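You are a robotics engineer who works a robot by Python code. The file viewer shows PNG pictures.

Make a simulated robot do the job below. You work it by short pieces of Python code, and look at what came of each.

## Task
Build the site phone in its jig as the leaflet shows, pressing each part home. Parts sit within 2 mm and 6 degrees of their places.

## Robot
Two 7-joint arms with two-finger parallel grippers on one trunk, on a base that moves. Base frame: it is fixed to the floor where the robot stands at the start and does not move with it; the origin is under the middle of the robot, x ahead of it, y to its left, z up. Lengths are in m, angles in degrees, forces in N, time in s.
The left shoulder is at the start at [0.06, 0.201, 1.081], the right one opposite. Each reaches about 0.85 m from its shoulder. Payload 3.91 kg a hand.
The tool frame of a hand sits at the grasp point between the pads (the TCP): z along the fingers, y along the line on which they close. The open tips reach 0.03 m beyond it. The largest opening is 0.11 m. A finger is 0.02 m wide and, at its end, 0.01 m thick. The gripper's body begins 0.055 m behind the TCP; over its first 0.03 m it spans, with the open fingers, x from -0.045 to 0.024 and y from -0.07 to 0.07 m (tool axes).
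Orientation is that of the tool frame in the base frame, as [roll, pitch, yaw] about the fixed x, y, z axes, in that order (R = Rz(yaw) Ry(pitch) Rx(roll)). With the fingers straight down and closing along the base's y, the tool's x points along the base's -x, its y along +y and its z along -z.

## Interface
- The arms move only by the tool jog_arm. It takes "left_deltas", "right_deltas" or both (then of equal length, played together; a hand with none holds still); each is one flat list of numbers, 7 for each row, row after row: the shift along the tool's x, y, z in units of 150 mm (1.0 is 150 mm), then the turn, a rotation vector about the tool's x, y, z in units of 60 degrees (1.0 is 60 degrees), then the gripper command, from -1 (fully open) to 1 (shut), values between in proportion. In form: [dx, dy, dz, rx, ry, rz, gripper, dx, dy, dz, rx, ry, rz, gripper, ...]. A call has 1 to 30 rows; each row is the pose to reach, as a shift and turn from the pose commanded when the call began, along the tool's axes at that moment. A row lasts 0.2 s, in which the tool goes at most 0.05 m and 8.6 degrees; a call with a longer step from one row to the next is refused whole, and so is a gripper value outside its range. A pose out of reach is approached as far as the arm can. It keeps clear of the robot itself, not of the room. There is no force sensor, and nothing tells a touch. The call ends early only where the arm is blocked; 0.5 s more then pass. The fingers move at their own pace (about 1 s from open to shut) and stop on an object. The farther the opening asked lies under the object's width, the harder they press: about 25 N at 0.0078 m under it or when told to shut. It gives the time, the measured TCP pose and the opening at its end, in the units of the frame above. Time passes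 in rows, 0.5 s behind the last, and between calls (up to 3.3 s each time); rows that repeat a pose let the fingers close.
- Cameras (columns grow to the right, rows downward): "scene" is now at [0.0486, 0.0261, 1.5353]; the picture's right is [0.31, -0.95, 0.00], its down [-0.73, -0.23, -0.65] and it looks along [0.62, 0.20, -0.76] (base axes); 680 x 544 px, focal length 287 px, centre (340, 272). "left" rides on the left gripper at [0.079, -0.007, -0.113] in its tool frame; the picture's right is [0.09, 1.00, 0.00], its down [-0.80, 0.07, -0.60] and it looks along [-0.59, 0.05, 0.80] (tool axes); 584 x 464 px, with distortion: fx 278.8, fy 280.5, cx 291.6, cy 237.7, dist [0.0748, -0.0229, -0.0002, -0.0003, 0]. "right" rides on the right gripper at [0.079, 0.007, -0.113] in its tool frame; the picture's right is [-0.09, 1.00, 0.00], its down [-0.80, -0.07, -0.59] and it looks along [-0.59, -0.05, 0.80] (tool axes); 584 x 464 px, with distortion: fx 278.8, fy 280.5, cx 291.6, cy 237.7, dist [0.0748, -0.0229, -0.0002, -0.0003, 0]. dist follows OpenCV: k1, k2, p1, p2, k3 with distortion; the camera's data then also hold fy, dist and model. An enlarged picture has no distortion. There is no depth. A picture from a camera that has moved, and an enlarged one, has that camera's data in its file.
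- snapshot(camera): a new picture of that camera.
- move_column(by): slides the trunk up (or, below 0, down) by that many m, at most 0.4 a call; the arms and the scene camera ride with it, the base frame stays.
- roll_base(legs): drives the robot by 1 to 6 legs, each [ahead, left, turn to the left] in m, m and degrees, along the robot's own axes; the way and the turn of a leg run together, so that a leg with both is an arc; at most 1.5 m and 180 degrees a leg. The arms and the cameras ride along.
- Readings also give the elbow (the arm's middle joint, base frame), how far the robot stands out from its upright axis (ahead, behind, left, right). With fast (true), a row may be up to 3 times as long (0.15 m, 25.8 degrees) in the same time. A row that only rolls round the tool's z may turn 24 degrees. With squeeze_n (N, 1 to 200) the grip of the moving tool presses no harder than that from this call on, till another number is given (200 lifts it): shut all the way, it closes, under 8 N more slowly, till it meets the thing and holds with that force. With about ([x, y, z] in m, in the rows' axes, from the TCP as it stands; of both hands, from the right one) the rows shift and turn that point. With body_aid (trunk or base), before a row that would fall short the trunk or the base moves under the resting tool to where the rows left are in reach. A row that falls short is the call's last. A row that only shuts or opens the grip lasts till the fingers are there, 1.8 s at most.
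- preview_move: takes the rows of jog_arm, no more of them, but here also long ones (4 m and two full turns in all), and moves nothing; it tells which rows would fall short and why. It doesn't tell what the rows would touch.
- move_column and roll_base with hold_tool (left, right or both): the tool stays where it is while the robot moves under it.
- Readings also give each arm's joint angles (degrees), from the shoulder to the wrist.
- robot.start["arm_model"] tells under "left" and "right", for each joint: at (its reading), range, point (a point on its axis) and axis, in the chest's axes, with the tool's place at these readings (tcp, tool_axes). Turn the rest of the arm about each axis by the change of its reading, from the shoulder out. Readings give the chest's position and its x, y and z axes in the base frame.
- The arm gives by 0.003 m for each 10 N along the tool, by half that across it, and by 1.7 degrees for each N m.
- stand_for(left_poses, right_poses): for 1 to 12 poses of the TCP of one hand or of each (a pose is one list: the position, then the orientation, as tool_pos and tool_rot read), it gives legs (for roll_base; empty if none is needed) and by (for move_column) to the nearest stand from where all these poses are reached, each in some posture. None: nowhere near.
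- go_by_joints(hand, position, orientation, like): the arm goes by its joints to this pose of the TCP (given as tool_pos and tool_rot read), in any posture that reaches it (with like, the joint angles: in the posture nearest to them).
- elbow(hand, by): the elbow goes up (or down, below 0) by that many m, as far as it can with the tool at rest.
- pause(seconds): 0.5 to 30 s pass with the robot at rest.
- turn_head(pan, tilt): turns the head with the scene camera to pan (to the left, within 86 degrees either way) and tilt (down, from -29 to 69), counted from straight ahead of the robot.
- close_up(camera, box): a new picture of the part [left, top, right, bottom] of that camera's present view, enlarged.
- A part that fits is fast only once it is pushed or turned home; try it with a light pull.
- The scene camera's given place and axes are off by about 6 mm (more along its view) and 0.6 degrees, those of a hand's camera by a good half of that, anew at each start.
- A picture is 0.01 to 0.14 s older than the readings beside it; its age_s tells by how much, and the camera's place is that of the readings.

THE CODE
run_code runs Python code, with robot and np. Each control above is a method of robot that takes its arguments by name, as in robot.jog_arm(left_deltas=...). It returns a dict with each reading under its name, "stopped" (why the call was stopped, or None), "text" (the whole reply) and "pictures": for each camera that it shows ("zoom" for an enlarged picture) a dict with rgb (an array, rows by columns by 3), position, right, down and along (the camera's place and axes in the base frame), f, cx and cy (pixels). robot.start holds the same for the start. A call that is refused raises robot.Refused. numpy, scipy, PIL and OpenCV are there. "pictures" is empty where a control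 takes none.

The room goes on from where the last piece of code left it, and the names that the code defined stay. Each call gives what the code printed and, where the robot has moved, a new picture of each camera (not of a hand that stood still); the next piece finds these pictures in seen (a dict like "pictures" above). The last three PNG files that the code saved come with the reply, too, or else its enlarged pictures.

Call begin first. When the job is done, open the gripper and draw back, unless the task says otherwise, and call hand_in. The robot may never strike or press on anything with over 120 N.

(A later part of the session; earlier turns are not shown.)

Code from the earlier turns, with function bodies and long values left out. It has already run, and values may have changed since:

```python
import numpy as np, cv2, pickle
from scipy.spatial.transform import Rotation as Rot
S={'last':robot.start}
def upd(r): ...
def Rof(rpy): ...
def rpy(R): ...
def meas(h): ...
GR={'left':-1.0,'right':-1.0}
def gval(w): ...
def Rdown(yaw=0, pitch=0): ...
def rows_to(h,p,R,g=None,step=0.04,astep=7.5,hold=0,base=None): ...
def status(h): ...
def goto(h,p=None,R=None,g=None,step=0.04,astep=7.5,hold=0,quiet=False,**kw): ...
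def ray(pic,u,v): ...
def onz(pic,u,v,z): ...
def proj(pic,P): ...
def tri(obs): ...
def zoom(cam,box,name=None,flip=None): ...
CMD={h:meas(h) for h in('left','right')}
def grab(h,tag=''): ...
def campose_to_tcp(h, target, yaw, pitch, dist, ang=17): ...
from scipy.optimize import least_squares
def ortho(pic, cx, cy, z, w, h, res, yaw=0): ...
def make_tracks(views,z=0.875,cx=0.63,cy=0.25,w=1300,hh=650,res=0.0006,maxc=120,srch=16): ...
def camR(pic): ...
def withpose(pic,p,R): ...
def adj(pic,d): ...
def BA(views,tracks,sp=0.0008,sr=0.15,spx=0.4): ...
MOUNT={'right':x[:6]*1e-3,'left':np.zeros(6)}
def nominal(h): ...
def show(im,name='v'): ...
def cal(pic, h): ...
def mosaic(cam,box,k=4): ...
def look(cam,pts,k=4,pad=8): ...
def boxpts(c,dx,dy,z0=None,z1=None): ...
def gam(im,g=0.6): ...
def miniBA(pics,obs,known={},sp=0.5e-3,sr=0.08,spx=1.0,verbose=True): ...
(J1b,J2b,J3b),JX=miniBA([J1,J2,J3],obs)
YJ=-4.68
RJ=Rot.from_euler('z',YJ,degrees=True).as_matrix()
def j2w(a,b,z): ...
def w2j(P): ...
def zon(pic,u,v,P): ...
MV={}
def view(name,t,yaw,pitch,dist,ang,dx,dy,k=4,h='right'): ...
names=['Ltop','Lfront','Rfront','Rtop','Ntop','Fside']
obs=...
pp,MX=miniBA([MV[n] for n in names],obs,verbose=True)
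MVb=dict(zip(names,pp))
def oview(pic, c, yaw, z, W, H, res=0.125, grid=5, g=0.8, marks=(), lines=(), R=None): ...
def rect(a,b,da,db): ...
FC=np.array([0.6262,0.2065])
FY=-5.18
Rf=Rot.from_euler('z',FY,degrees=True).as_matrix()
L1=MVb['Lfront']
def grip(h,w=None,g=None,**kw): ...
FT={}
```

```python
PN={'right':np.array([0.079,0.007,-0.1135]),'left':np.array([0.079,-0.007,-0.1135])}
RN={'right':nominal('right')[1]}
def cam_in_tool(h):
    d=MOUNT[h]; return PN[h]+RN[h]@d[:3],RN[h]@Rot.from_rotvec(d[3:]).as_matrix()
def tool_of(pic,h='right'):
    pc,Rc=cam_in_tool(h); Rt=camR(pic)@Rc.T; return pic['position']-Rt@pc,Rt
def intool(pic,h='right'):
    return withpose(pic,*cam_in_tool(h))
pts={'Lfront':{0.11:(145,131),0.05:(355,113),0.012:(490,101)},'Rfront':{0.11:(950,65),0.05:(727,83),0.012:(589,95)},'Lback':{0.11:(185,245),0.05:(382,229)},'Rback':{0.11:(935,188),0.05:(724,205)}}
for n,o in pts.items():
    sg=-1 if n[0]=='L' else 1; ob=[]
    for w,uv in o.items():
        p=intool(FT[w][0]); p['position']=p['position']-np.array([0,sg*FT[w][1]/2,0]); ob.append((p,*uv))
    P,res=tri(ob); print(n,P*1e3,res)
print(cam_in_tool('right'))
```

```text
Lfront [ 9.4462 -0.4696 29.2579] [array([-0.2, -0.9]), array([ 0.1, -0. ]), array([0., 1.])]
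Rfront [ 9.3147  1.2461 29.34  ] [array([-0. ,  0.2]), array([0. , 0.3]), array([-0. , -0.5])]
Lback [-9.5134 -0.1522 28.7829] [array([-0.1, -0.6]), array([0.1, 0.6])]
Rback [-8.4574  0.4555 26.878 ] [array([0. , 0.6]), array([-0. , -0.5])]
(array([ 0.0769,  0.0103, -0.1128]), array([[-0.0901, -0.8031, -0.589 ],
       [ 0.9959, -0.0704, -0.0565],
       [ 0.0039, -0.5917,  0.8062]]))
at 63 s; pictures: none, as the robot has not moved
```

```python
TIP=np.array([0,0.35,29.3])*1e-3
def est(h='right'):
    s=robot.snapshot(camera=h)['pictures'][h]
    p1,R1=tool_of(cal(s,h),h); p2,R2=meas(h)
    return (p1+p2)/2,Rot.from_matrix([R1,R2]).mean().as_matrix()
def tipnow():
    p,R=est(); return p+R@TIP,R
def tip_to(P,R,fix=0,tol=0.6e-3,quiet=False,**kw):
    P=np.array(P,float)
    r=goto('right',P-R@TIP,R,quiet=True,hold=kw.pop('hold',1),**kw); assert not r['stopped']
    for i in range(fix+1):
        t,Rt=tipnow(); e=P-t; er=Rot.from_matrix(R@Rt.T).as_rotvec()
        if not quiet: print(' tip',np.round(t*1e3,1),'err',np.round(e*1e3,1),'rot err',np.round(np.degrees(er),2))
        if i==fix or (np.abs(e).max()<tol and np.degrees(np.abs(er).max())<0.2): break
        nudge(e,er)
    return r
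def nudge(d,rv=(0,0,0),hold=1,**kw):
    # shift tip by d (world) and turn about the tip by rv (world rotvec, rad)
    p,R=CMD['right']; t=p+R@TIP+np.array(d,float); R2=Rot.from_rotvec(rv).as_matrix()@R
    return goto('right',t-R2@TIP,R2,quiet=True,hold=hold,**kw)
FCc=np.r_[FC,0]+Rf@np.array([0,-2.6e-3,0])
grip('right',0.068)
Rg=Rdown(90+FY)
tip_to([FCc[0],FCc[1],0.93],Rg)
tip_to([FCc[0],FCc[1],0.878],Rg,fix=3,step=0.02)
p=look('right',boxpts((FCc[0],FCc[1],0.87),0.045,0.075),4)
show(gam(p['rgb'],0.8))
show(oview(p,FCc,FY,0.8705,170,72,lines=[rect(0,0,56,128)]))
```

```text
width 0.0681 None
 tip [624.9 204.9 931.9] err [ 1.1 -0.9 -1.9] rot err [-0.23 -0.17  0.13]
 tip [624.8 204.3 877.9] err [ 1.2 -0.3  0.1] rot err [-0.24 -0.19  0.22]
 tip [626.9 204.1 879.1] err [-0.9 -0.2 -1.1] rot err [ 0.2   0.11 -0.09]
 tip [624.4 204.2 877.1] err [ 1.6 -0.3  0.9] rot err [ 0.21  0.04 -0.09]
 tip [627.  203.1 878.4] err [-1.   0.9 -0.4] rot err [-0.29  0.04 -0.1 ]
at 69 s; pictures: scene, right, v_13.png, v_14.png
```

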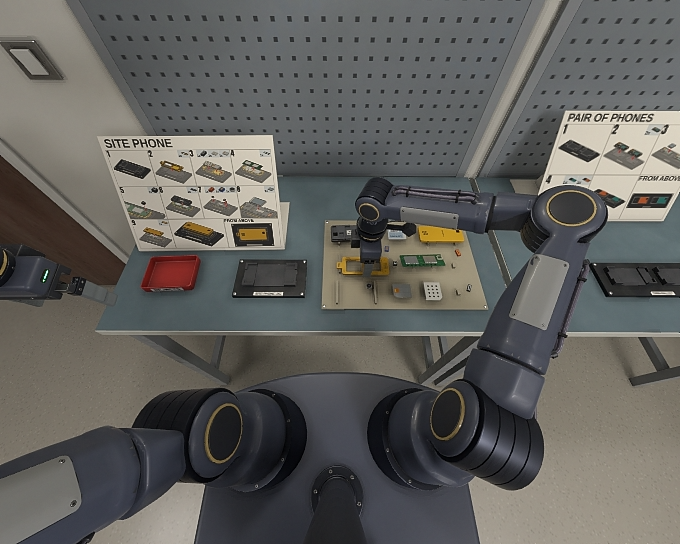

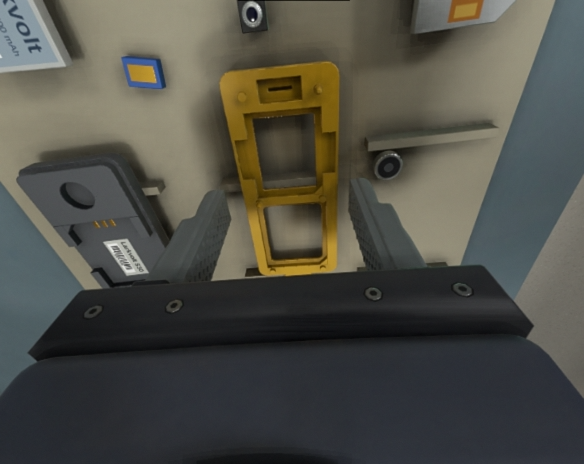

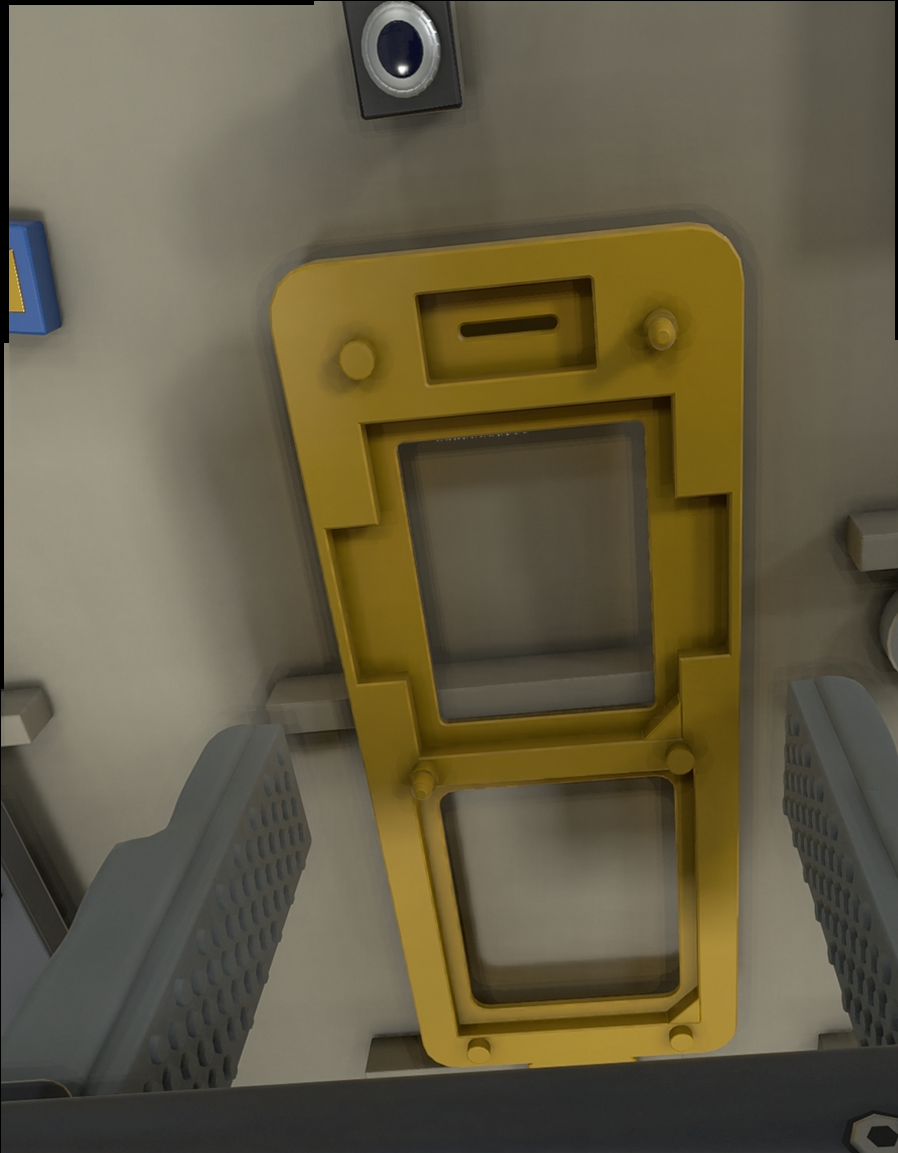

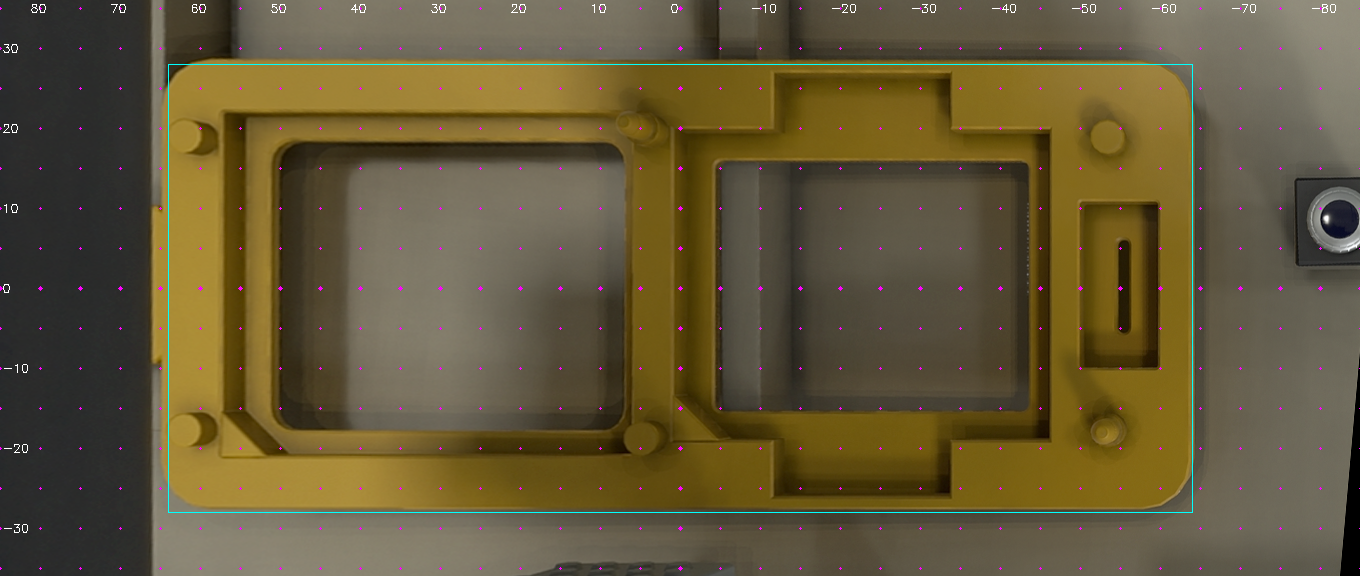

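```python
def patch(pic,P,half,res,R=np.eye(3)):
    n=int(round(half/res)); g=np.arange(-n,n+1)*res*1e-3
    B,A=np.meshgrid(g,g); Q=np.asarray(P)+np.stack([A,B,0*A],-1).reshape(-1,3)@R.T
    uv=proj(pic,Q).reshape(2*n+1,2*n+1,2).astype(np.float32)
    H,W=pic['rgb'].shape[:2]; ok=(uv[...,0].min()>0)&(uv[...,1].min()>0)&(uv[...,0].max()<W-1)&(uv[...,1].max()<H-1)
    im=cv2.remap(pic['rgb'],uv[...,0],uv[...,1],cv2.INTER_CUBIC).astype(np.float32)
    im=np.log(im+12); im=cv2.GaussianBlur(im,(0,0),1.2)-cv2.GaussianBlur(im,(0,0),10)
    return im,ok
def peak(cc):
    k=np.unravel_index(cc.argmax(),cc.shape)
    if min(k)==0 or k[0]==cc.shape[0]-1 or k[1]==cc.shape[1]-1: return None,0
    dy=0.5*(cc[k[0]-1,k[1]]-cc[k[0]+1,k[1]])/(cc[k[0]-1,k[1]]-2*cc[k]+cc[k[0]+1,k[1]]-1e-9)
    dx=0.5*(cc[k[0],k[1]-1]-cc[k[0],k[1]+1])/(cc[k[0],k[1]-1]-2*cc[k]+cc[k[0],k[1]+1]-1e-9)
    return np.array([k[0]+dy-(cc.shape[0]-1)/2,k[1]+dx-(cc.shape[1]-1)/2]),cc[k]
def match(pic,refs,srch=3,res=0.1,thr=0.75):
    out=[]
    for ref,P,half in refs:
        t,ok=patch(ref,P,half+srch,res); m=int(round(srch/res)); t=t[m:-m,m:-m]
        s,_=patch(pic,P,half+srch,res); _,ok2=patch(pic,P,half,1.0)
        if not ok2: continue
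        d,c=peak(cv2.matchTemplate(s,t,cv2.TM_CCOEFF_NORMED))
        if c>thr: out.append((np.array(P),proj(pic,np.array(P)+np.r_[d*res*1e-3,0])[0],c))
    return out
def solve(pic,ms,sp=1.0,sr=0.1,spx=0.7):
    X=np.array([m[0] for m in ms]);UV=np.array([m[1] for m in ms])
    f=lambda x:np.r_[((proj(adj(pic,x*1e-3),X)-UV)/spx).ravel(),x[:3]/sp,x[3:]/(np.radians(sr)*1e3)]
    s=least_squares(f,np.zeros(6),loss='cauchy',f_scale=1.5); q=adj(pic,s.x*1e-3)
    q['res']=np.linalg.norm(proj(q,X)-UV,axis=1); q['corr']=s.x; return q
ref=p
refsF=[(ref,MX[n],3) for n in('bRF','bMN','dRN','dRF','eRN','eLN','eLF','eRF','nNR','nNL','kRN')]+[(ref,np.r_[MX[n][:2],0.8705],3) for n in('nFR','nFL')]
def probe():
    q=mosaic('right',[190,30,385,230],3); ms=match(q,refsF); q2=solve(q,ms)
    pt,Rt=tool_of(q2); pg,Rg_=tool_of(q); pm,Rm=meas('right'); pc,Rc=CMD['right']
    f=lambda p,R:np.round((p+R@TIP-np.r_[FCc[:2],0.878])*1e3,2)
    print('cmd',f(pc,Rc),'vis',f(pt,Rt),'vis-cmd',f(pt,Rt)-f(pc,Rc),'cam',f(pg,Rg_),'meas',f(pm,Rm),'rot',np.round(Rot.from_matrix(Rt@Rc.T).as_rotvec(degrees=True),2),len(ms),round(np.median(q2['res']),2))
probe()
for i in range(3): nudge([0,0,0]); probe()
upd(robot.pause(seconds=2)); probe()
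for d in [(0.3,0,0)]*3+[(-0.3,0,0)]*3+[(0,0.5,0)]*2+[(0,0,1)]*2:
    nudge(np.array(d)*1e-3); probe()
```

```text
cmd [ 1.82 -0.85 -0.09] vis [ 1.83 -0.97  0.26] vis-cmd [ 0.01 -0.12  0.35] cam [ 1.84 -0.99  0.29] meas [ 0.25 -0.73  0.5 ] rot [0.12 0.09 0.07] 13 0.13
cmd [ 1.82 -0.85 -0.09] vis [ 2.25 -1.05  0.74] vis-cmd [ 0.43 -0.2   0.83] cam [ 1.71 -0.83  0.21] meas [ 0.15 -0.63  0.5 ] rot [0.15 0.09 0.06] 13 0.15
cmd [ 1.82 -0.85 -0.09] vis [ 2.22 -1.03  0.71] vis-cmd [ 0.4  -0.18  0.8 ] cam [ 1.69 -0.85  0.2 ] meas [ 0.05 -0.63  0.5 ] rot [0.15 0.09 0.06] 13 0.16
cmd [ 1.82 -0.85 -0.09] vis [ 2.22 -1.02  0.71] vis-cmd [ 0.4  -0.17  0.8 ] cam [ 1.69 -0.84  0.21] meas [ 0.15 -0.63  0.5 ] rot [0.15 0.09 0.07] 13 0.15
cmd [ 1.82 -0.85 -0.09] vis [ 2.22 -1.03  0.69] vis-cmd [ 0.4  -0.18  0.78] cam [ 1.69 -0.85  0.2 ] meas [ 0.05 -0.63  0.5 ] rot [0.15 0.09 0.06] 13 0.16
cmd [ 2.12 -0.85 -0.09] vis [ 2.18 -0.87  0.44] vis-cmd [ 0.06 -0.02  0.53] cam [ 1.51 -0.19  0.46] meas [ 1.65 -0.53 -0.  ] rot [ 0.16 -0.01  0.03] 13 0.17
cmd [ 2.42 -0.85 -0.09] vis [ 2.12 -0.63  0.17] vis-cmd [-0.3   0.22  0.26] cam [ 1.4  -0.1   0.46] meas [ 1.65 -0.43 -0.  ] rot [ 0.14 -0.02  0.06] 13 0.15
cmd [ 2.72 -0.85 -0.09] vis [ 2.7  -0.54  0.32] vis-cmd [-0.02  0.31  0.41] cam [1.37 0.08 1.17] meas [2.45 0.17 0.5 ] rot [0.18 0.1  0.05] 13 0.13
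cmd [ 2.42 -0.85 -0.09] vis [ 3.03 -0.24  0.35] vis-cmd [0.61 0.61 0.44] cam [1.24 0.19 1.18] meas [2.45 0.27 0.4 ] rot [0.19 0.11 0.07] 13 0.21
cmd [ 2.12 -0.85 -0.09] vis [ 1.88 -0.76  0.85] vis-cmd [-0.24  0.09  0.94] cam [0.76 0.11 0.65] meas [ 0.05 -0.83  1.3 ] rot [0.14 0.02 0.08] 13 0.16
cmd [ 1.82 -0.85 -0.09] vis [ 1.9  -0.74  0.68] vis-cmd [0.08 0.11 0.77] cam [0.83 0.09 0.54] meas [ 0.05 -0.83  1.3 ] rot [0.15 0.04 0.06] 13 0.2
cmd [ 1.82 -0.35 -0.09] vis [ 1.84 -0.34  0.01] vis-cmd [0.02 0.01 0.1 ] cam [ 0.93  0.5  -0.03] meas [-0.45 -0.03  0.2 ] rot [0.04 0.1  0.04] 13 0.2
cmd [ 1.82  0.15 -0.09] vis [ 1.82 -0.31 -0.02] vis-cmd [ 0.   -0.46  0.07] cam [ 0.91  0.49 -0.04] meas [-0.55 -0.13  0.2 ] rot [0.04 0.11 0.03] 13 0.21
cmd [1.82 0.15 0.91] vis [2.25 0.18 0.61] vis-cmd [ 0.43  0.03 -0.3 ] cam [ 1.58 -0.25  0.56] meas [1.45 0.47 0.3 ] rot [0.12 0.06 0.06] 13 0.16
cmd [1.82 0.15 1.91] vis [2.21 0.29 1.7 ] vis-cmd [ 0.39  0.14 -0.21] cam [0.35 0.41 2.42] meas [ 0.75 -0.13  1.7 ] rot [0.08 0.08 0.07] 13 0.16
at 77 s; pictures: scene, 277_zoom.png, 278_zoom.png, 279_zoom.png
```

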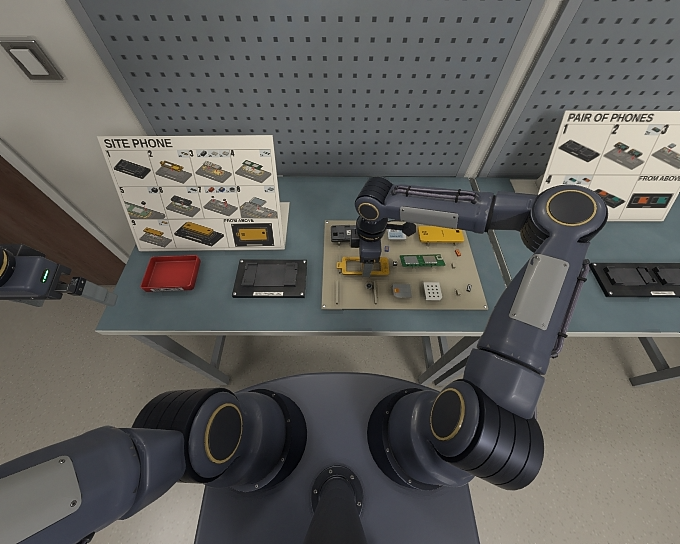

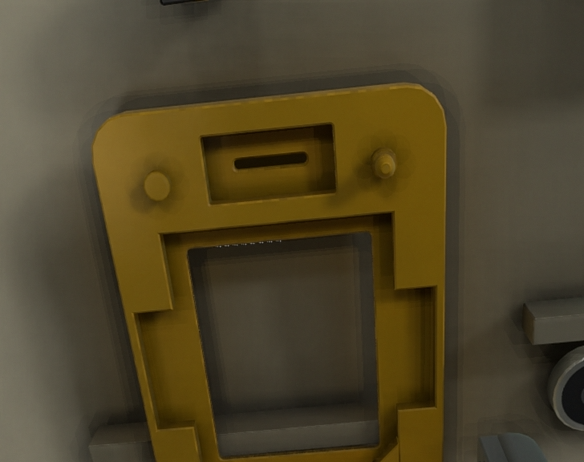

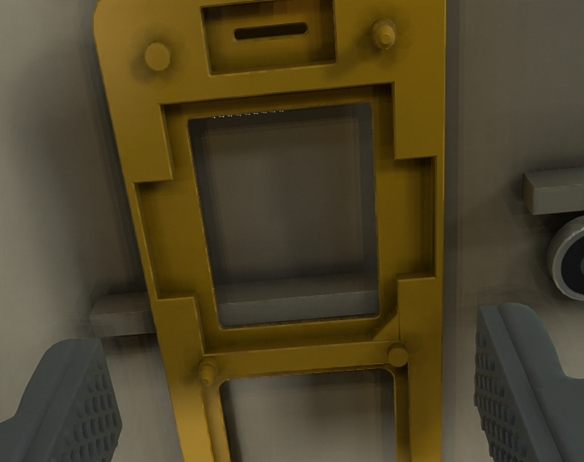

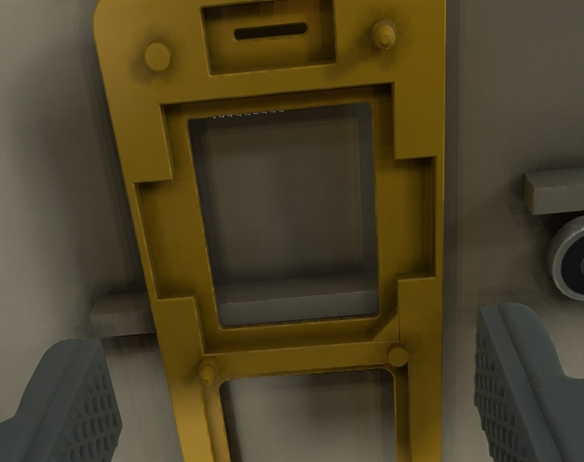

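```python
def blank(): show(np.zeros((8,8,3),np.uint8),'z')
def vloc(refs,k=3,srch=3,cam='right',**kw):
    pts=[np.array(P)+np.array([a,b,0])*(h+srch)*1e-3 for _,P,h in refs for a in(-1,1) for b in(-1,1)]
    s=cal(robot.snapshot(camera=cam)['pictures'][cam],cam); uv=proj(s,np.array(pts))
    box=[max(0,uv[:,0].min()),max(0,uv[:,1].min()),min(584,uv[:,0].max()),min(280,uv[:,1].max())]
    q=mosaic(cam,box,k); ms=match(q,refs,srch); 
    assert len(ms)>=3,('few matches',len(ms))
    q=solve(q,ms,**kw); q['n']=int((q['res']<1.5).sum()); q['ms']=ms; S['q']=q
    return q
def vservo(P,R,refs,off=None,tol=0.2,ztol=0.4,rtol=0.15,n=5,gain=0.85,k=3):
    off=TIP if off is None else off
    for i in range(n+1):
        q=vloc(refs,k); pt,Rt=tool_of(q); t=pt+Rt@off; e=(np.array(P)-t)*1e3; er=Rot.from_matrix(R@Rt.T).as_rotvec()
        print(' at',np.round(t*1e3,2),'err',np.round(e,2),'rot',np.round(np.degrees(er),2),'n',q['n'],'res',round(np.median(q['res']),2))
        rok=np.degrees(np.abs(er).max())<rtol
        if i==n or (np.abs(e[:2]).max()<tol and abs(e[2])<ztol and rok): break
        if abs(e[2])<ztol*0.6: e[2]=0
        rv=np.zeros(3) if rok else er*gain
        p0,R0=CMD['right']; R2=Rot.from_rotvec(rv).as_matrix()@R0
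        r=goto('right',p0+R0@off+e*1e-3*gain-R2@off,R2,quiet=True,hold=2); assert not r['stopped']
    return q
Fs=MVb['Fside']
refsF=[(Fs,MX[n],3) for n in('bRF','bMN','dRN','dRF','eRN','eLN','eLF','eRF','nNR','nNL','kRN')]+[(Fs,np.r_[MX[n][:2],0.8705],3) for n in('nFR','nFL')]
q=vservo([FCc[0],FCc[1],0.874],Rg,refsF,tol=0.4)
q=vservo([FCc[0],FCc[1],0.8658],Rg,refsF,tol=0.3)
r=grip('right',0.056-0.009,squeeze_n=25)
q=vloc(refsF); pt,Rt=tool_of(q)
print('frame centre top in tool',Rt.T@(np.r_[FCc[:2],0.8705]-pt)*1e3, Rot.from_matrix(Rt.T@Rg).as_rotvec(degrees=True),q['n'])
show(gam(q['rgb'],0.8))
```

```text
at [627.81 204.07 879.54] err [-1.84 -0.16 -5.54] rot [-0.2  -0.01 -0.13] n 12 res 0.53
 at [626.47 204.49 875.67] err [-0.51 -0.58 -1.67] rot [-0.29 -0.03 -0.13] n 12 res 0.43
 at [626.22 203.52 874.78] err [-0.25  0.39 -0.78] rot [ 0.21 -0.02  0.43] n 11 res 0.63
 at [625.02 204.53 873.42] err [ 0.95 -0.62  0.58] rot [ 0.23 -0.1  -0.12] n 11 res 0.5
 at [625.98 203.66 874.2 ] err [-0.02  0.25 -0.2 ] rot [-0.19  0.31 -0.19] n 10 res 0.58
 at [626.28 203.12 873.72] err [-0.31  0.79  0.28] rot [-0.13 -0.2  -0.17] n 10 res 0.81
 at [626.28 203.12 873.72] err [-0.31  0.79 -7.92] rot [-0.13 -0.2  -0.17] n 10 res 0.81
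 at [626.1  203.91 866.78] err [-0.13  0.01 -0.98] rot [ 0.15 -0.11  0.24] n 9 res 0.6
 at [626.68 203.99 866.57] err [-0.71 -0.08 -0.77] rot [ 0.17 -0.1   0.25] n 10 res 0.36
 at [626.61 204.   866.11] err [-0.65 -0.09 -0.31] rot [-0.09  0.61 -0.16] n 10 res 0.37
 at [625.78 204.42 866.77] err [ 0.19 -0.51 -0.97] rot [ 0.06 -0.01 -0.02] n 9 res 0.48
 at [625.8  204.37 866.68] err [ 0.16 -0.46 -0.88] rot [-0.01  0.09 -0.12] n 9 res 0.49
width 0.0555 None
frame centre top in tool [ 0.0582  0.3711 25.332 ] [ 0.2808  0.0918 -0.2383] 10
at 86 s; pictures: scene, right, v_15.png
```

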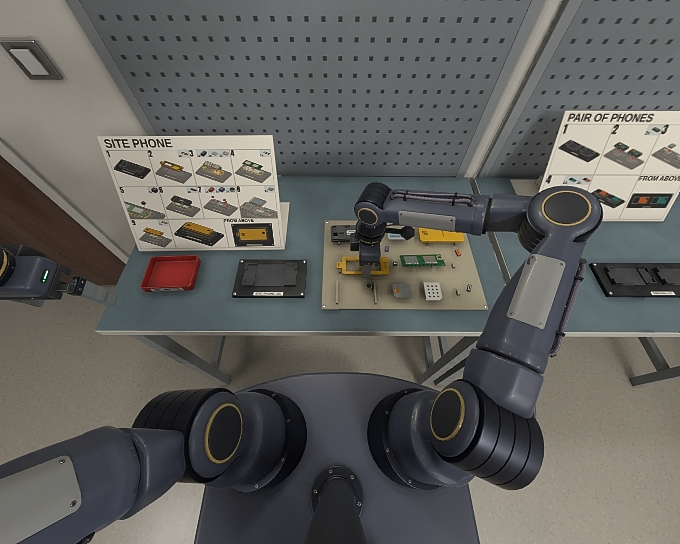

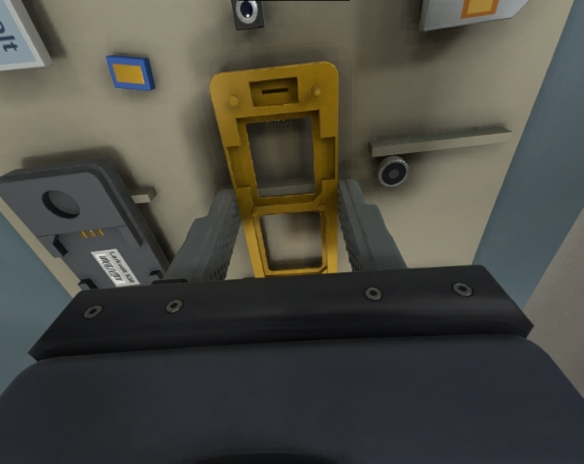

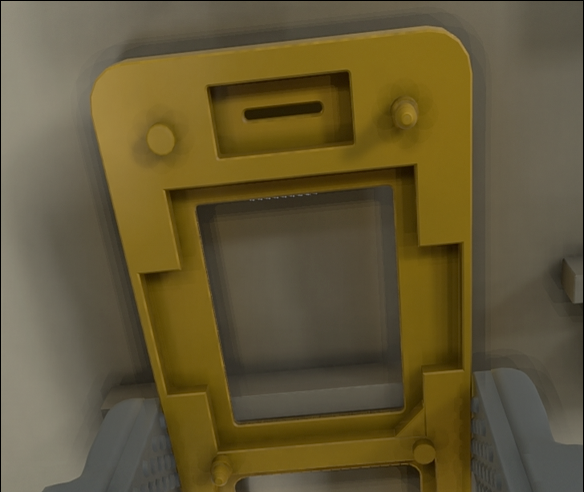

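```python
def lift(dz,step=0.01):
    return nudge([0,0,dz],step=step,hold=0)
qgrip=q; 
INH=Rt.T@(np.r_[FCc[:2],0.8705]-pt); RINH=Rt.T@Rg
lift(0.01,0.003); lift(0.04,0.02)
print({k:np.round(w2j(v),1) for k,v in JX.items()})
lab0=(JX['lRF']+JX['lRN'])/2; lab1=(JX['lLF']+JX['lLN'])/2
def jigrefs(ref):
    return [(ref,lab0+(lab1-lab0)*t,5.5) for t in(0.03,0.2,0.4,0.6,0.8,0.97)]+[(ref,JX[k],5) for k in('sRF','sRN','sLF','sLN')]+[(ref,JX[k],2.5) for k in('pRF','pRN')]
RJ86=Rdown(90+YJ)
refsJ=jigrefs(J1b)
tip_to(j2w(0,0,905),RJ86,hold=2)
q=vloc(refsJ); print(q['res'],[round(m[2],2) for m in q['ms']],q['corr'])
show(gam(q['rgb'],0.7))
```

```text
{'pRF': array([ 53.3, -94.3, 861.8]), 'pRN': array([-61.6, -94.3, 861.8]), 'pLN': array([-61.7,  94.7, 861.9]), 'pLF': array([ 53.8,  95.1, 861. ]), 'sRF': array([ 46.9, -87.9, 862.9]), 'sRN': array([-55.1, -88.1, 863. ]), 'sLN': array([-55.1,  88.4, 863. ]), 'sLF': array([ 47.1,  88.2, 863. ]), 'lRF': array([-50.5, -38.3, 862.3]), 'lRN': array([-59.5, -38.3, 862.1]), 'lLN': array([-59.5,  38.8, 862.4]), 'lLF': array([-50.5,  38.7, 862.4]), 'nRF': array([ 28.5, -64.6, 874.4]), 'nRN': array([-28.5, -64.6, 874.2]), 'nLN': array([-28.5,  64.6, 874.5]), 'nLF': array([ 28.5,  64.6, 874.6])}
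 tip [617.6 463.4 904.6] err [ 1.  -1.3  0.4] rot err [ 0.09 -0.02 -0.08]
[0.0372 0.0205 0.0342 0.1416 0.1121 0.1715] [np.float32(0.99), np.float32(0.99), np.float32(0.99), np.float32(0.99), np.float32(0.81), np.float32(0.97)] [-0.0176 -1.1861 -0.9437  0.349  -0.0824 -0.2732]
at 90 s; pictures: scene, right, v_16.png
```

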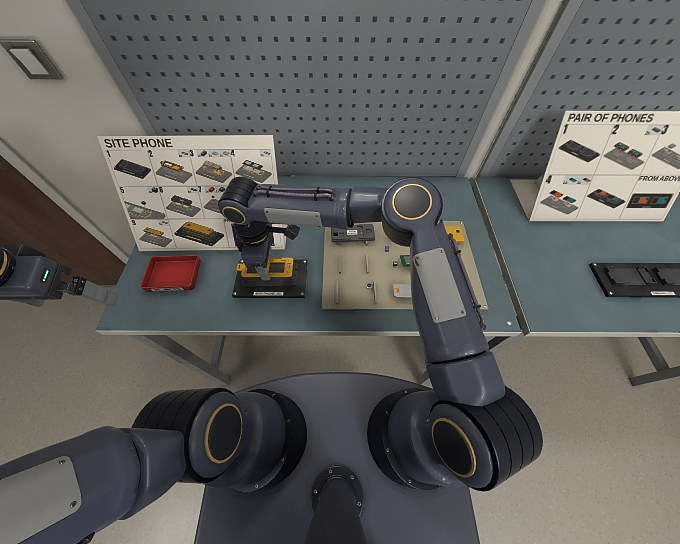

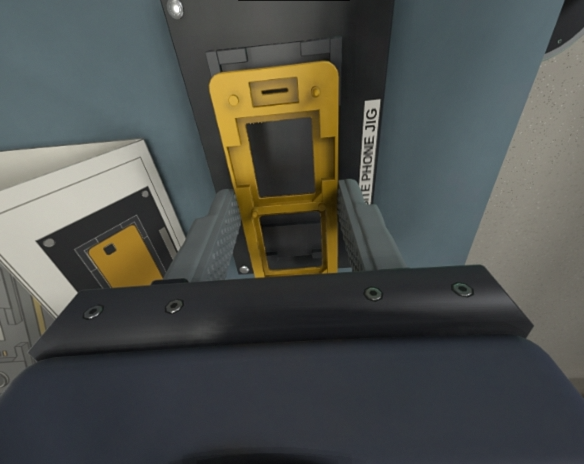

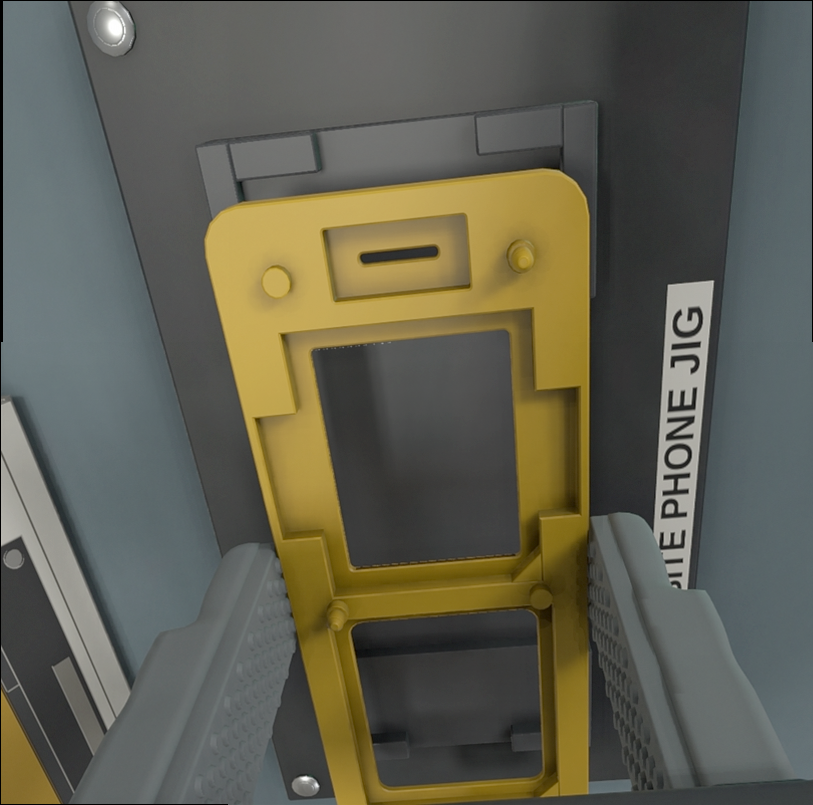

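```python
qJ=q
P,R=campose_to_tcp('left',j2w(0,0,877),-55,-50,0.32,28); print(P)
rows=rows_to('left',P,R)
print(robot.preview_move(left_deltas=[float(x) for row in rows for x in row])['text'])
```

```text
[0.5236 0.61   0.9314]
every row is in reach
at 90 s; pictures: scene
```

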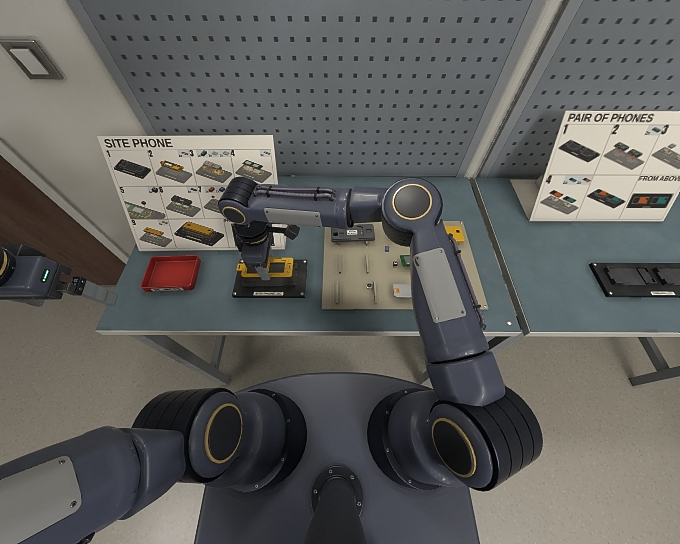

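```python
LP,LR=P,R
r=goto('left',LP+[-0.04,0.06,0.07],LR); print(r['left_elbow'],r['left_joint angles'])
r=goto('left',LP,LR,step=0.02,hold=2); print(r['left_elbow'],r['left_joint angles'])
Lq=look('left',boxpts(j2w(0,0,875),0.06,0.10,0.86,0.91),5)
show(gam(Lq['rgb'],0.7))
```

```text
left pos [0.483  0.6705 1.0001] rot [-179.9, 50.1, 125.3] w 0.1099 err mm [-0.5773  0.4894 -1.3143] stop None
[0.1047, 0.7749, 1.2478] [-48.4, -44.1, -83.7, 119.7, -11.7, 53.4, -88.2]
left pos [0.5223 0.6108 0.9308] rot [-179.9, 50.1, 125.5] w 0.1099 err mm [-1.2773  0.7894 -0.6143] stop None
[0.1711, 0.8189, 1.2187] [-68.2, -46.7, -101.9, 126.0, -18.7, 33.0, -83.9]
at 94 s; pictures: scene, left, v_17.png
```

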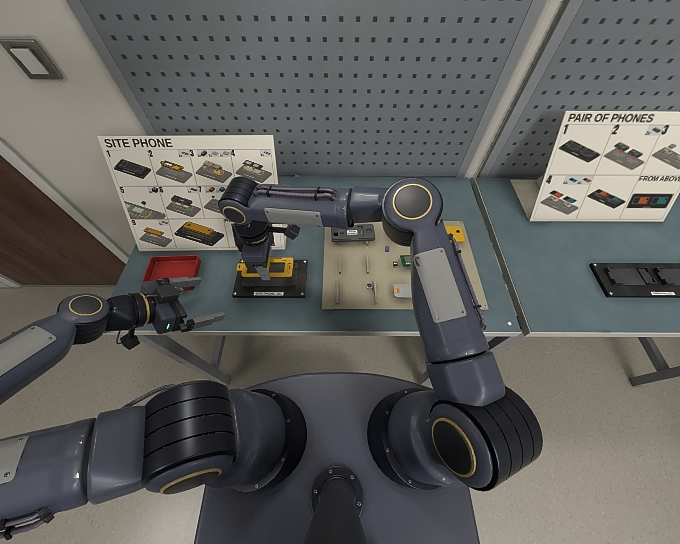

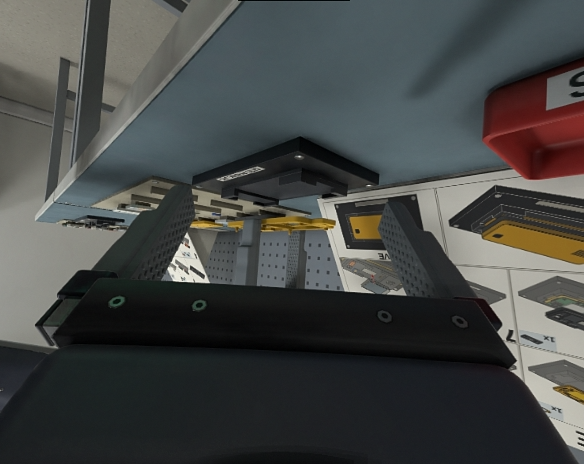

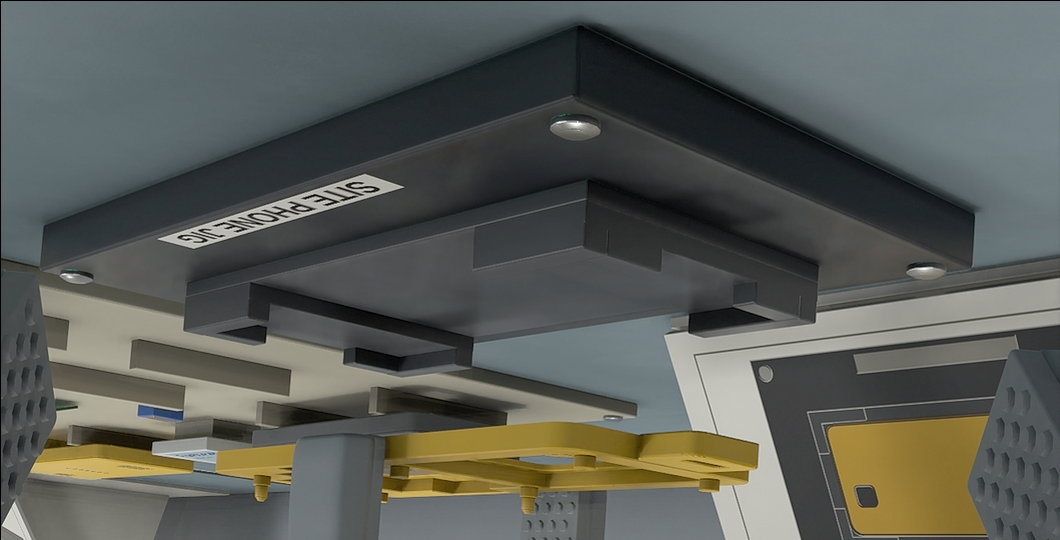

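```python
for n,uv in dict(oRF=(197,147),oRN=(598,103),wF=(318,171),wN=(479,154),iF=(236,180),iN=(562,147)).items(): print(n,w2j(onz(qJ,*uv,0.8744)))
ms=[(JX[k],uv) for k,uv in dict(pLN=(575,97),pRN=(41,268),lLN=(363,174),lLF=(404,186),lRN=(158,239),lRF=(196,248),sLN=(575,128),sRN=(76,277),sLF=(926,271)).items()]
ms+=[(j2w(53.5,94.8,861.8),(972,269)),(j2w(-34.5,70.6,874.4),(584,247)),(j2w(-34.5,-70.6,874.4),(185,331)),(j2w(34.5,70.6,874.4),(815,323))]
L0=solve(Lq,ms,sp=4,sr=0.5,spx=1); print(L0['res'],L0['corr'])
print('floor z',w2j(zon(L0,756,281,j2w(34.5,36,0))),'base',w2j(zon(L0,473,227,j2w(-34.5,38,0))),w2j(zon(L0,473,268,j2w(-34.5,38,0))))
# held frame: pins seen by both cameras
print('pinRN',w2j(tri([(L0,261,501),(qJ,524,260)])[0]),tri([(L0,261,501),(qJ,524,260)])[1])
print('pinMF',w2j(tri([(L0,529,513),(qJ,335,620)])[0]),tri([(L0,529,513),(qJ,335,620)])[1])
print('bMN',w2j(tri([(L0,400,477),(qJ,541,598)])[0]),tri([(L0,400,477),(qJ,541,598)])[1])
pt,Rt=tool_of(qJ); print('predicted frame top centre',w2j(pt+Rt@INH))
def f2w(a,b,dz,c,R): return c+R@np.array([a,b,dz])*1e-3
Rfr=Rt@RINH@Rdown(90).T; cfr=pt+Rt@INH
print(Rot.from_matrix(RJ.T@Rfr).as_rotvec(degrees=True))
for a,b,dz in[(-18,-54,5.4),(19,3.2,5.4),(-19,3.2,1.5),(-18,59,1.5),(18,59,1.5)]: P_=f2w(a,b,dz,cfr,Rfr); print(np.round(w2j(P_),1),proj(L0,P_),proj(qJ,P_))
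blank()
```

```text
oRF [ 34.0923 -69.8634 874.4   ]
oRN [-34.4641 -70.0295 874.4   ]
wF [ 13.9915 -64.5385 874.4   ]
wN [-14.1348 -64.5688 874.4   ]
iF [ 28.5625 -64.4721 874.4   ]
iN [-28.3997 -64.3281 874.4   ]
[0.8815 1.2985 2.1214 1.5054 1.044  1.7699 1.0303 0.7346 0.5864 0.7921 1.5842 2.9835 1.1537] [ 1.3158 -2.0412 -2.395   7.4999 -2.2453 -1.1772]
floor z [ 43.2966  46.9258 860.3343] base [-33.5402  38.7878 865.6462] [-33.0902  39.1623 873.6407]
pinRN [-18.4424 -54.1368 915.539 ] [array([-1.5, -0.2]), array([-2.1,  1.7])]
pinMF [ 18.3455   2.8401 914.7889] [array([-3. , -1.9]), array([-2.8,  3.5])]
bMN [-19.7721   3.0497 911.3333] [array([-1.6, -0.6]), array([-1.5,  1.3])]
predicted frame top centre [ -0.9943   0.0276 908.6808]
[-0.199  -0.2619  0.3343]
[-18.7 -54.1 914.2] [[259.2232 495.2316]] [[523.0993 260.415 ]]
[ 18.    3.4 914.2] [[526.5198 508.1925]] [[335.1204 623.9613]]
[-20.    3.1 910.1] [[398.1508 470.504 ]] [[540.3163 596.1796]]
[-19.3  58.9 909.9] [[583.1556 460.3347]] [[543.5846 812.5228]]
[ 16.7  59.1 910.1] [[708.0617 484.1129]] [[384.2322 823.4395]]
at 94 s; pictures: z_18.png
```

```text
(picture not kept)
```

```python
def toframe(pic,c,R): return withpose(pic,R.T@(pic['position']-c),R.T@camR(pic))
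def partpose(pic,refs,c,R,sp=1.5,sr=0.4,srch=2.5,thr=0.7):
    q=toframe(pic,c,R); ms=match(q,refs,srch,thr=thr)
    X=np.array([m[0] for m in ms]);UV=np.array([m[1] for m in ms])
    sr=np.broadcast_to(sr,(3,)); sp=np.broadcast_to(sp,(3,))
    f=lambda x:np.r_[((proj(q,X@Rot.from_rotvec(x[3:]*1e-3).as_matrix().T+x[:3]*1e-3)-UV)/0.7).ravel(),x[:3]/sp,x[3:]/(np.radians(sr)*1e3)]
    s=least_squares(f,np.zeros(6),loss='cauchy',f_scale=1.5); x=s.x
    res=np.linalg.norm(f(x)[:-6].reshape(-1,2),axis=1)*0.7
    print('  part: n',len(ms),'res',np.round(res,1),'shift',np.round(x[:3],2),'turn',np.round(np.degrees(x[3:]*1e-3),2))
    return c+R@x[:3]*1e-3,R@Rot.from_rotvec(x[3:]*1e-3).as_matrix()
def rep(n,c,R): print(n,np.round(w2j(c),2),'rot',np.round(Rot.from_matrix(RJ.T@R).as_rotvec(degrees=True),2))
cF0=np.r_[FCc[:2],0.8705]
FsP=toframe(Fs,cF0,Rf); qgP=toframe(qgrip,cF0,Rf)
featF=[Rf.T@(P_-cF0) for _,P_,_ in refsF]
refsFP=[(qgP,P_,3) for P_ in featF]
wall=[(qJ,j2w(a,b,874.4),2.5) for a,b in[(34.2,-70),(-34.4,-70),(14,-64.6),(-14,-64.6),(14,-70),(-14,-70),(-28.5,-70),(28.5,-70)]]
refsJ=jigrefs(J1b)+wall
L0refs=[(L0,lab0+(lab1-lab0)*t,8) for t in(0.05,0.35,0.65,0.95)]+[(L0,JX[k],7) for k in('sRN','sLF','sLN')]
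def lmatch(pic,ref,pts,half=14,srch=25):
    out=[]
    # image-space matching for the parked side camera
    Hm=None
    for P_ in pts:
        u0=proj(ref,P_)[0]; u1=proj(pic,P_)[0]; s=pic['f']/ref['f']
        g=np.arange(-half,half+1,dtype=np.float32); A,B=np.meshgrid(g,g)
        t=cv2.remap(ref['rgb'],A+np.float32(u0[0]),B+np.float32(u0[1]),cv2.INTER_CUBIC)
        g=np.arange(-half-srch,half+srch+1,dtype=np.float32)*np.float32(s); A,B=np.meshgrid(g,g)
        w=cv2.remap(pic['rgb'],A+np.float32(u1[0]),B+np.float32(u1[1]),cv2.INTER_CUBIC)
        d,c=peak(cv2.matchTemplate(cv2.GaussianBlur(w,(0,0),1),cv2.GaussianBlur(t,(0,0),1),cv2.TM_CCOEFF_NORMED))
        if c>0.8: out.append((np.array(P_),u1+d[::-1]*s,c))
    return out
LPTS=[JX[k] for k in('sRN','sLF','sLN','lLN','lLF','lRN','lRF','pRN')]+[(lab0+lab1)/2,j2w(53.5,94.8,861.8),j2w(-61.7,94.7,851)]
MOUNT['left']=L0['corr']*1e-3
def side(k=6,z1=0.915):
    q=look('left',boxpts(j2w(0,0,875),0.06,0.10,0.86,z1),k,pad=3); ms=lmatch(q,L0,LPTS); q=solve(q,ms,sp=0.8,sr=0.1)
    if len(ms)<6 or np.median(q['res'])>1: print('SIDE weak',len(ms),q['res'])
    return q
def sshow(q,pts=(),polys=(),g=0.7,box=None,sc=1):
    im=gam(q['rgb'],g).copy()
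    if sc!=1: im=cv2.resize(im,None,fx=sc,fy=sc,interpolation=cv2.INTER_CUBIC)
    pr=lambda P_:(proj(q,np.array(P_))+0.5)*sc-0.5
    for L in polys: cv2.polylines(im,[np.round(pr(L)*8).astype(np.int32)],True,(0,255,255),1,cv2.LINE_AA,3)
    for P_ in pts: cv2.circle(im,tuple(int(x) for x in np.round(pr(P_)[0]*8)),12,(255,0,0),-1,cv2.LINE_AA,3)
    if box is not None:
        uv=pr(box); x0,y0=np.maximum(uv.min(0),0).astype(int); x1,y1=uv.max(0).astype(int); im=im[y0:y1,x0:x1]
    return im[::-1,::-1]
def rrect(c,R,da,db,dz,r=0,a0=0,b0=0):
    pts=[]
    for k,(sa,sb) in enumerate([(1,1),(-1,1),(-1,-1),(1,-1)]):
        for t in (np.linspace(0,90,6) if r else [0]):
            th=np.radians(90*k+t); pts.append(f2w(a0+sa*(da/2-r)+r*np.cos(th),b0+sb*(db/2-r)+r*np.sin(th),dz,c,R))
    return pts
q=vloc(refsJ,4); pt,Rt=tool_of(q); print(q['n'],q['res'])
cfr,Rfr=partpose(q,refsFP,pt+Rt@INH,Rt@RINH@Rdown(90).T); rep('frame',cfr,Rfr)
Ls=side(); print(Ls['corr'],Ls['res'])
show(sshow(Ls,[f2w(a,b,dz,cfr,Rfr) for a,b,dz in[(-18,-54,5.4),(19,3.2,5.4),(-19,3.2,1.5),(-18,59,1.5),(18,59,1.5)]],[rrect(cfr,Rfr,56,128,0,6),rrect(cfr,Rfr,56,128,-6,6),rrect(j2w(0,0,874.4),RJ,69,141,0)]))
```

```text
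14 [0.0274 0.0638 0.0611 0.0817 0.2637 0.1557 0.1603 0.4223 0.1073 0.1603 0.2486 0.2686 0.873  0.3115]
  part: n 12 res [1.  0.4 0.8 2.  1.  4.4 4.  1.6 0.7 1.  0.1 0.9] shift [-0.09 -0.24  0.51] turn [-0.65 -0.26 -0.04]
frame [ -0.6   -0.19 909.3 ] rot [-0.86 -0.54  0.31]
[ 0.0943 -0.0048  0.0635  0.1248 -0.4298 -0.0645] [0.3429 0.2311 0.2783 0.269  0.0679 0.01   0.1109 3.1807 0.0151 0.0779]
at 94 s; pictures: v_19.png
```

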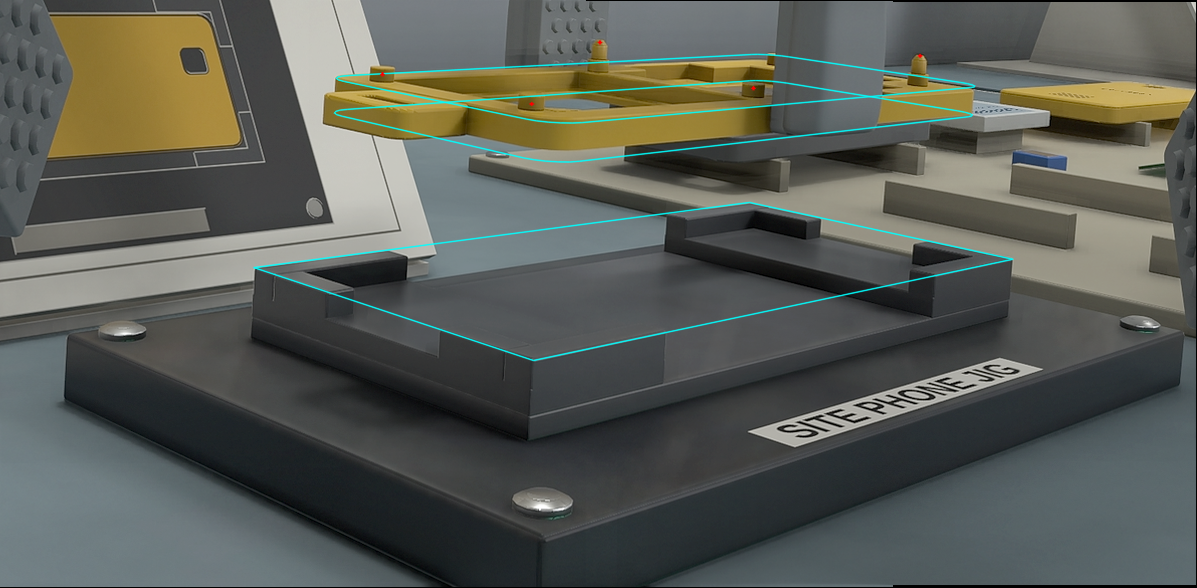

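```python
def unflip(q,u,v): H,W=q['rgb'].shape[:2]; return (W-1-u,H-1-v)
def fitpose(obs,c,R,sp=2,sr=1.0):
    f=lambda x:np.r_[np.concatenate([(proj(pic,c+R@(Rot.from_rotvec(x[3:]*1e-3).as_matrix()@np.array(P_)+x[:3])*1e-3)[0]-uv) for pic,P_,uv in obs]),x[:3]/sp,x[3:]/(np.radians(sr)*1e3)]
    s=least_squares(f,np.zeros(6),loss='cauchy',f_scale=1.5); x=s.x
    print('  fit res',np.round(np.linalg.norm(f(x)[:-6].reshape(-1,2),axis=1),1),'shift',np.round(x[:3],2),'turn',np.round(np.degrees(x[3:]*1e-3),2))
    return c+R@x[:3]*1e-3,R@Rot.from_rotvec(x[3:]*1e-3).as_matrix()
ms=match(toframe(q,cfr,Rfr),refsFP,2.5,thr=0.7)
ob=[(q,m[0]*1e3,m[1]) for m in ms]
ob+=[(Ls,P_,unflip(Ls,*uv)) for P_,uv in[((-18,59.1,1.5),(531,98)),((18,59.1,1.5),(382,68)),((-19.2,3.2,1.5),(753,85)),((18.8,3.1,5.5),(600,41)),((-18.1,-53.9,5.5),(919,53))]]
cfr,Rfr=fitpose(ob,cfr,Rfr); rep('frame',cfr,Rfr)
INH=Rt.T@(cfr-pt); RIN=Rt.T@Rfr; print(INH*1e3,Rot.from_matrix(RIN@Rdown(90)).as_rotvec(degrees=True))
def pstate(q):
    pt,Rt=tool_of(q); return pt+Rt@INH,Rt@RIN
def pmove(d,rv=None,**kw):
    # d in mm in jig axes, rv in degrees in jig axes, about the held part's origin
    p0,R0=CMD['right']; R2=R0 if rv is None else Rot.from_rotvec(RJ@np.radians(rv)).as_matrix()@R0
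    r=goto('right',p0+R0@INH+RJ@np.array(d,float)*1e-3-R2@INH,R2,quiet=True,hold=kw.pop('hold',2),**kw); assert not r['stopped']; return r
def pservo(tgt,yaw=0,tol=0.15,ztol=0.4,rtol=(0.5,0.5,0.2),n=6,gain=0.8,refs=None,k=3):
    Rg_=RJ@Rot.from_euler('z',yaw,degrees=True).as_matrix(); rtol=np.array(rtol)
    for i in range(n+1):
        q=vloc(refs or refsJ,k); c,R=pstate(q); e=np.array(tgt)-w2j(c); er=RJ.T@Rot.from_matrix(Rg_@R.T).as_rotvec(degrees=True)
        print(' part at',np.round(w2j(c),2),'rot err',np.round(er,2),'n',q['n'],'res',round(np.median(q['res']),2))
        rb=np.abs(er)>rtol
        if i==n or (np.abs(e[:2]).max()<tol and abs(e[2])<ztol and not rb.any()): break
        if abs(e[2])<ztol: e[2]=0
        pmove(e*np.where(np.abs(e)>2,1,gain),er*rb*gain if rb.any() else None,step=0.01)
    return q
q=pservo((0,0,884),tol=0.4,ztol=0.7,n=3)
q=pservo((0,0,881))
c,R=pstate(q)
show(oview(q,j2w(0,-35,0),YJ,0.8744,80,80,res=0.1,g=0.6,lines=[rect(0,35,57,129.2)]))
Ls=side(); show(sshow(Ls,[f2w(a,b,dz,c,R) for a,b,dz in[(-18,-54,5.4),(19,3.2,5.4),(-19,3.2,1.5),(-18,59,1.5),(18,59,1.5)]]))
```

```text
fit res [1.9 1.1 1.2 1.1 1.8 4.7 3.7 0.9 0.9 1.1 1.4 2.1 0.5 1.3 1.1 2.  1.6] shift [ 0.06 -0.05  0.45] turn [ 0.34 -0.02  0.02]
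frame [ -0.55  -0.24 909.76] rot [-0.52 -0.56  0.33]
[ 0.3483  0.4048 24.3668] [ 0.569   0.3931 -0.2124]
 part at [ -0.56  -0.24 909.79] rot err [ 0.5   0.56 -0.32] n 14 res 0.1
 part at [ -0.36  -0.35 884.51] rot err [0.12 0.04 0.12] n 9 res 0.2
 part at [ -0.36  -0.35 884.51] rot err [0.12 0.04 0.12] n 9 res 0.22
 part at [  0.77   0.17 881.68] rot err [0.06 0.11 0.15] n 9 res 0.22
 part at [ -0.4    0.01 880.73] rot err [0.12 0.04 0.13] n 9 res 0.25
 part at [  0.58  -0.09 880.82] rot err [0.09 0.04 0.14] n 9 res 0.27
 part at [  0.53  -0.09 880.85] rot err [0.1  0.04 0.13] n 9 res 0.16
 part at [ -0.63  -0.16 880.91] rot err [0.02 0.03 0.11] n 10 res 0.41
 part at [  0.48  -0.25 881.13] rot err [0.1  0.04 0.15] n 9 res 0.29
at 100 s; pictures: scene, right, v_20.png, v_21.png
```

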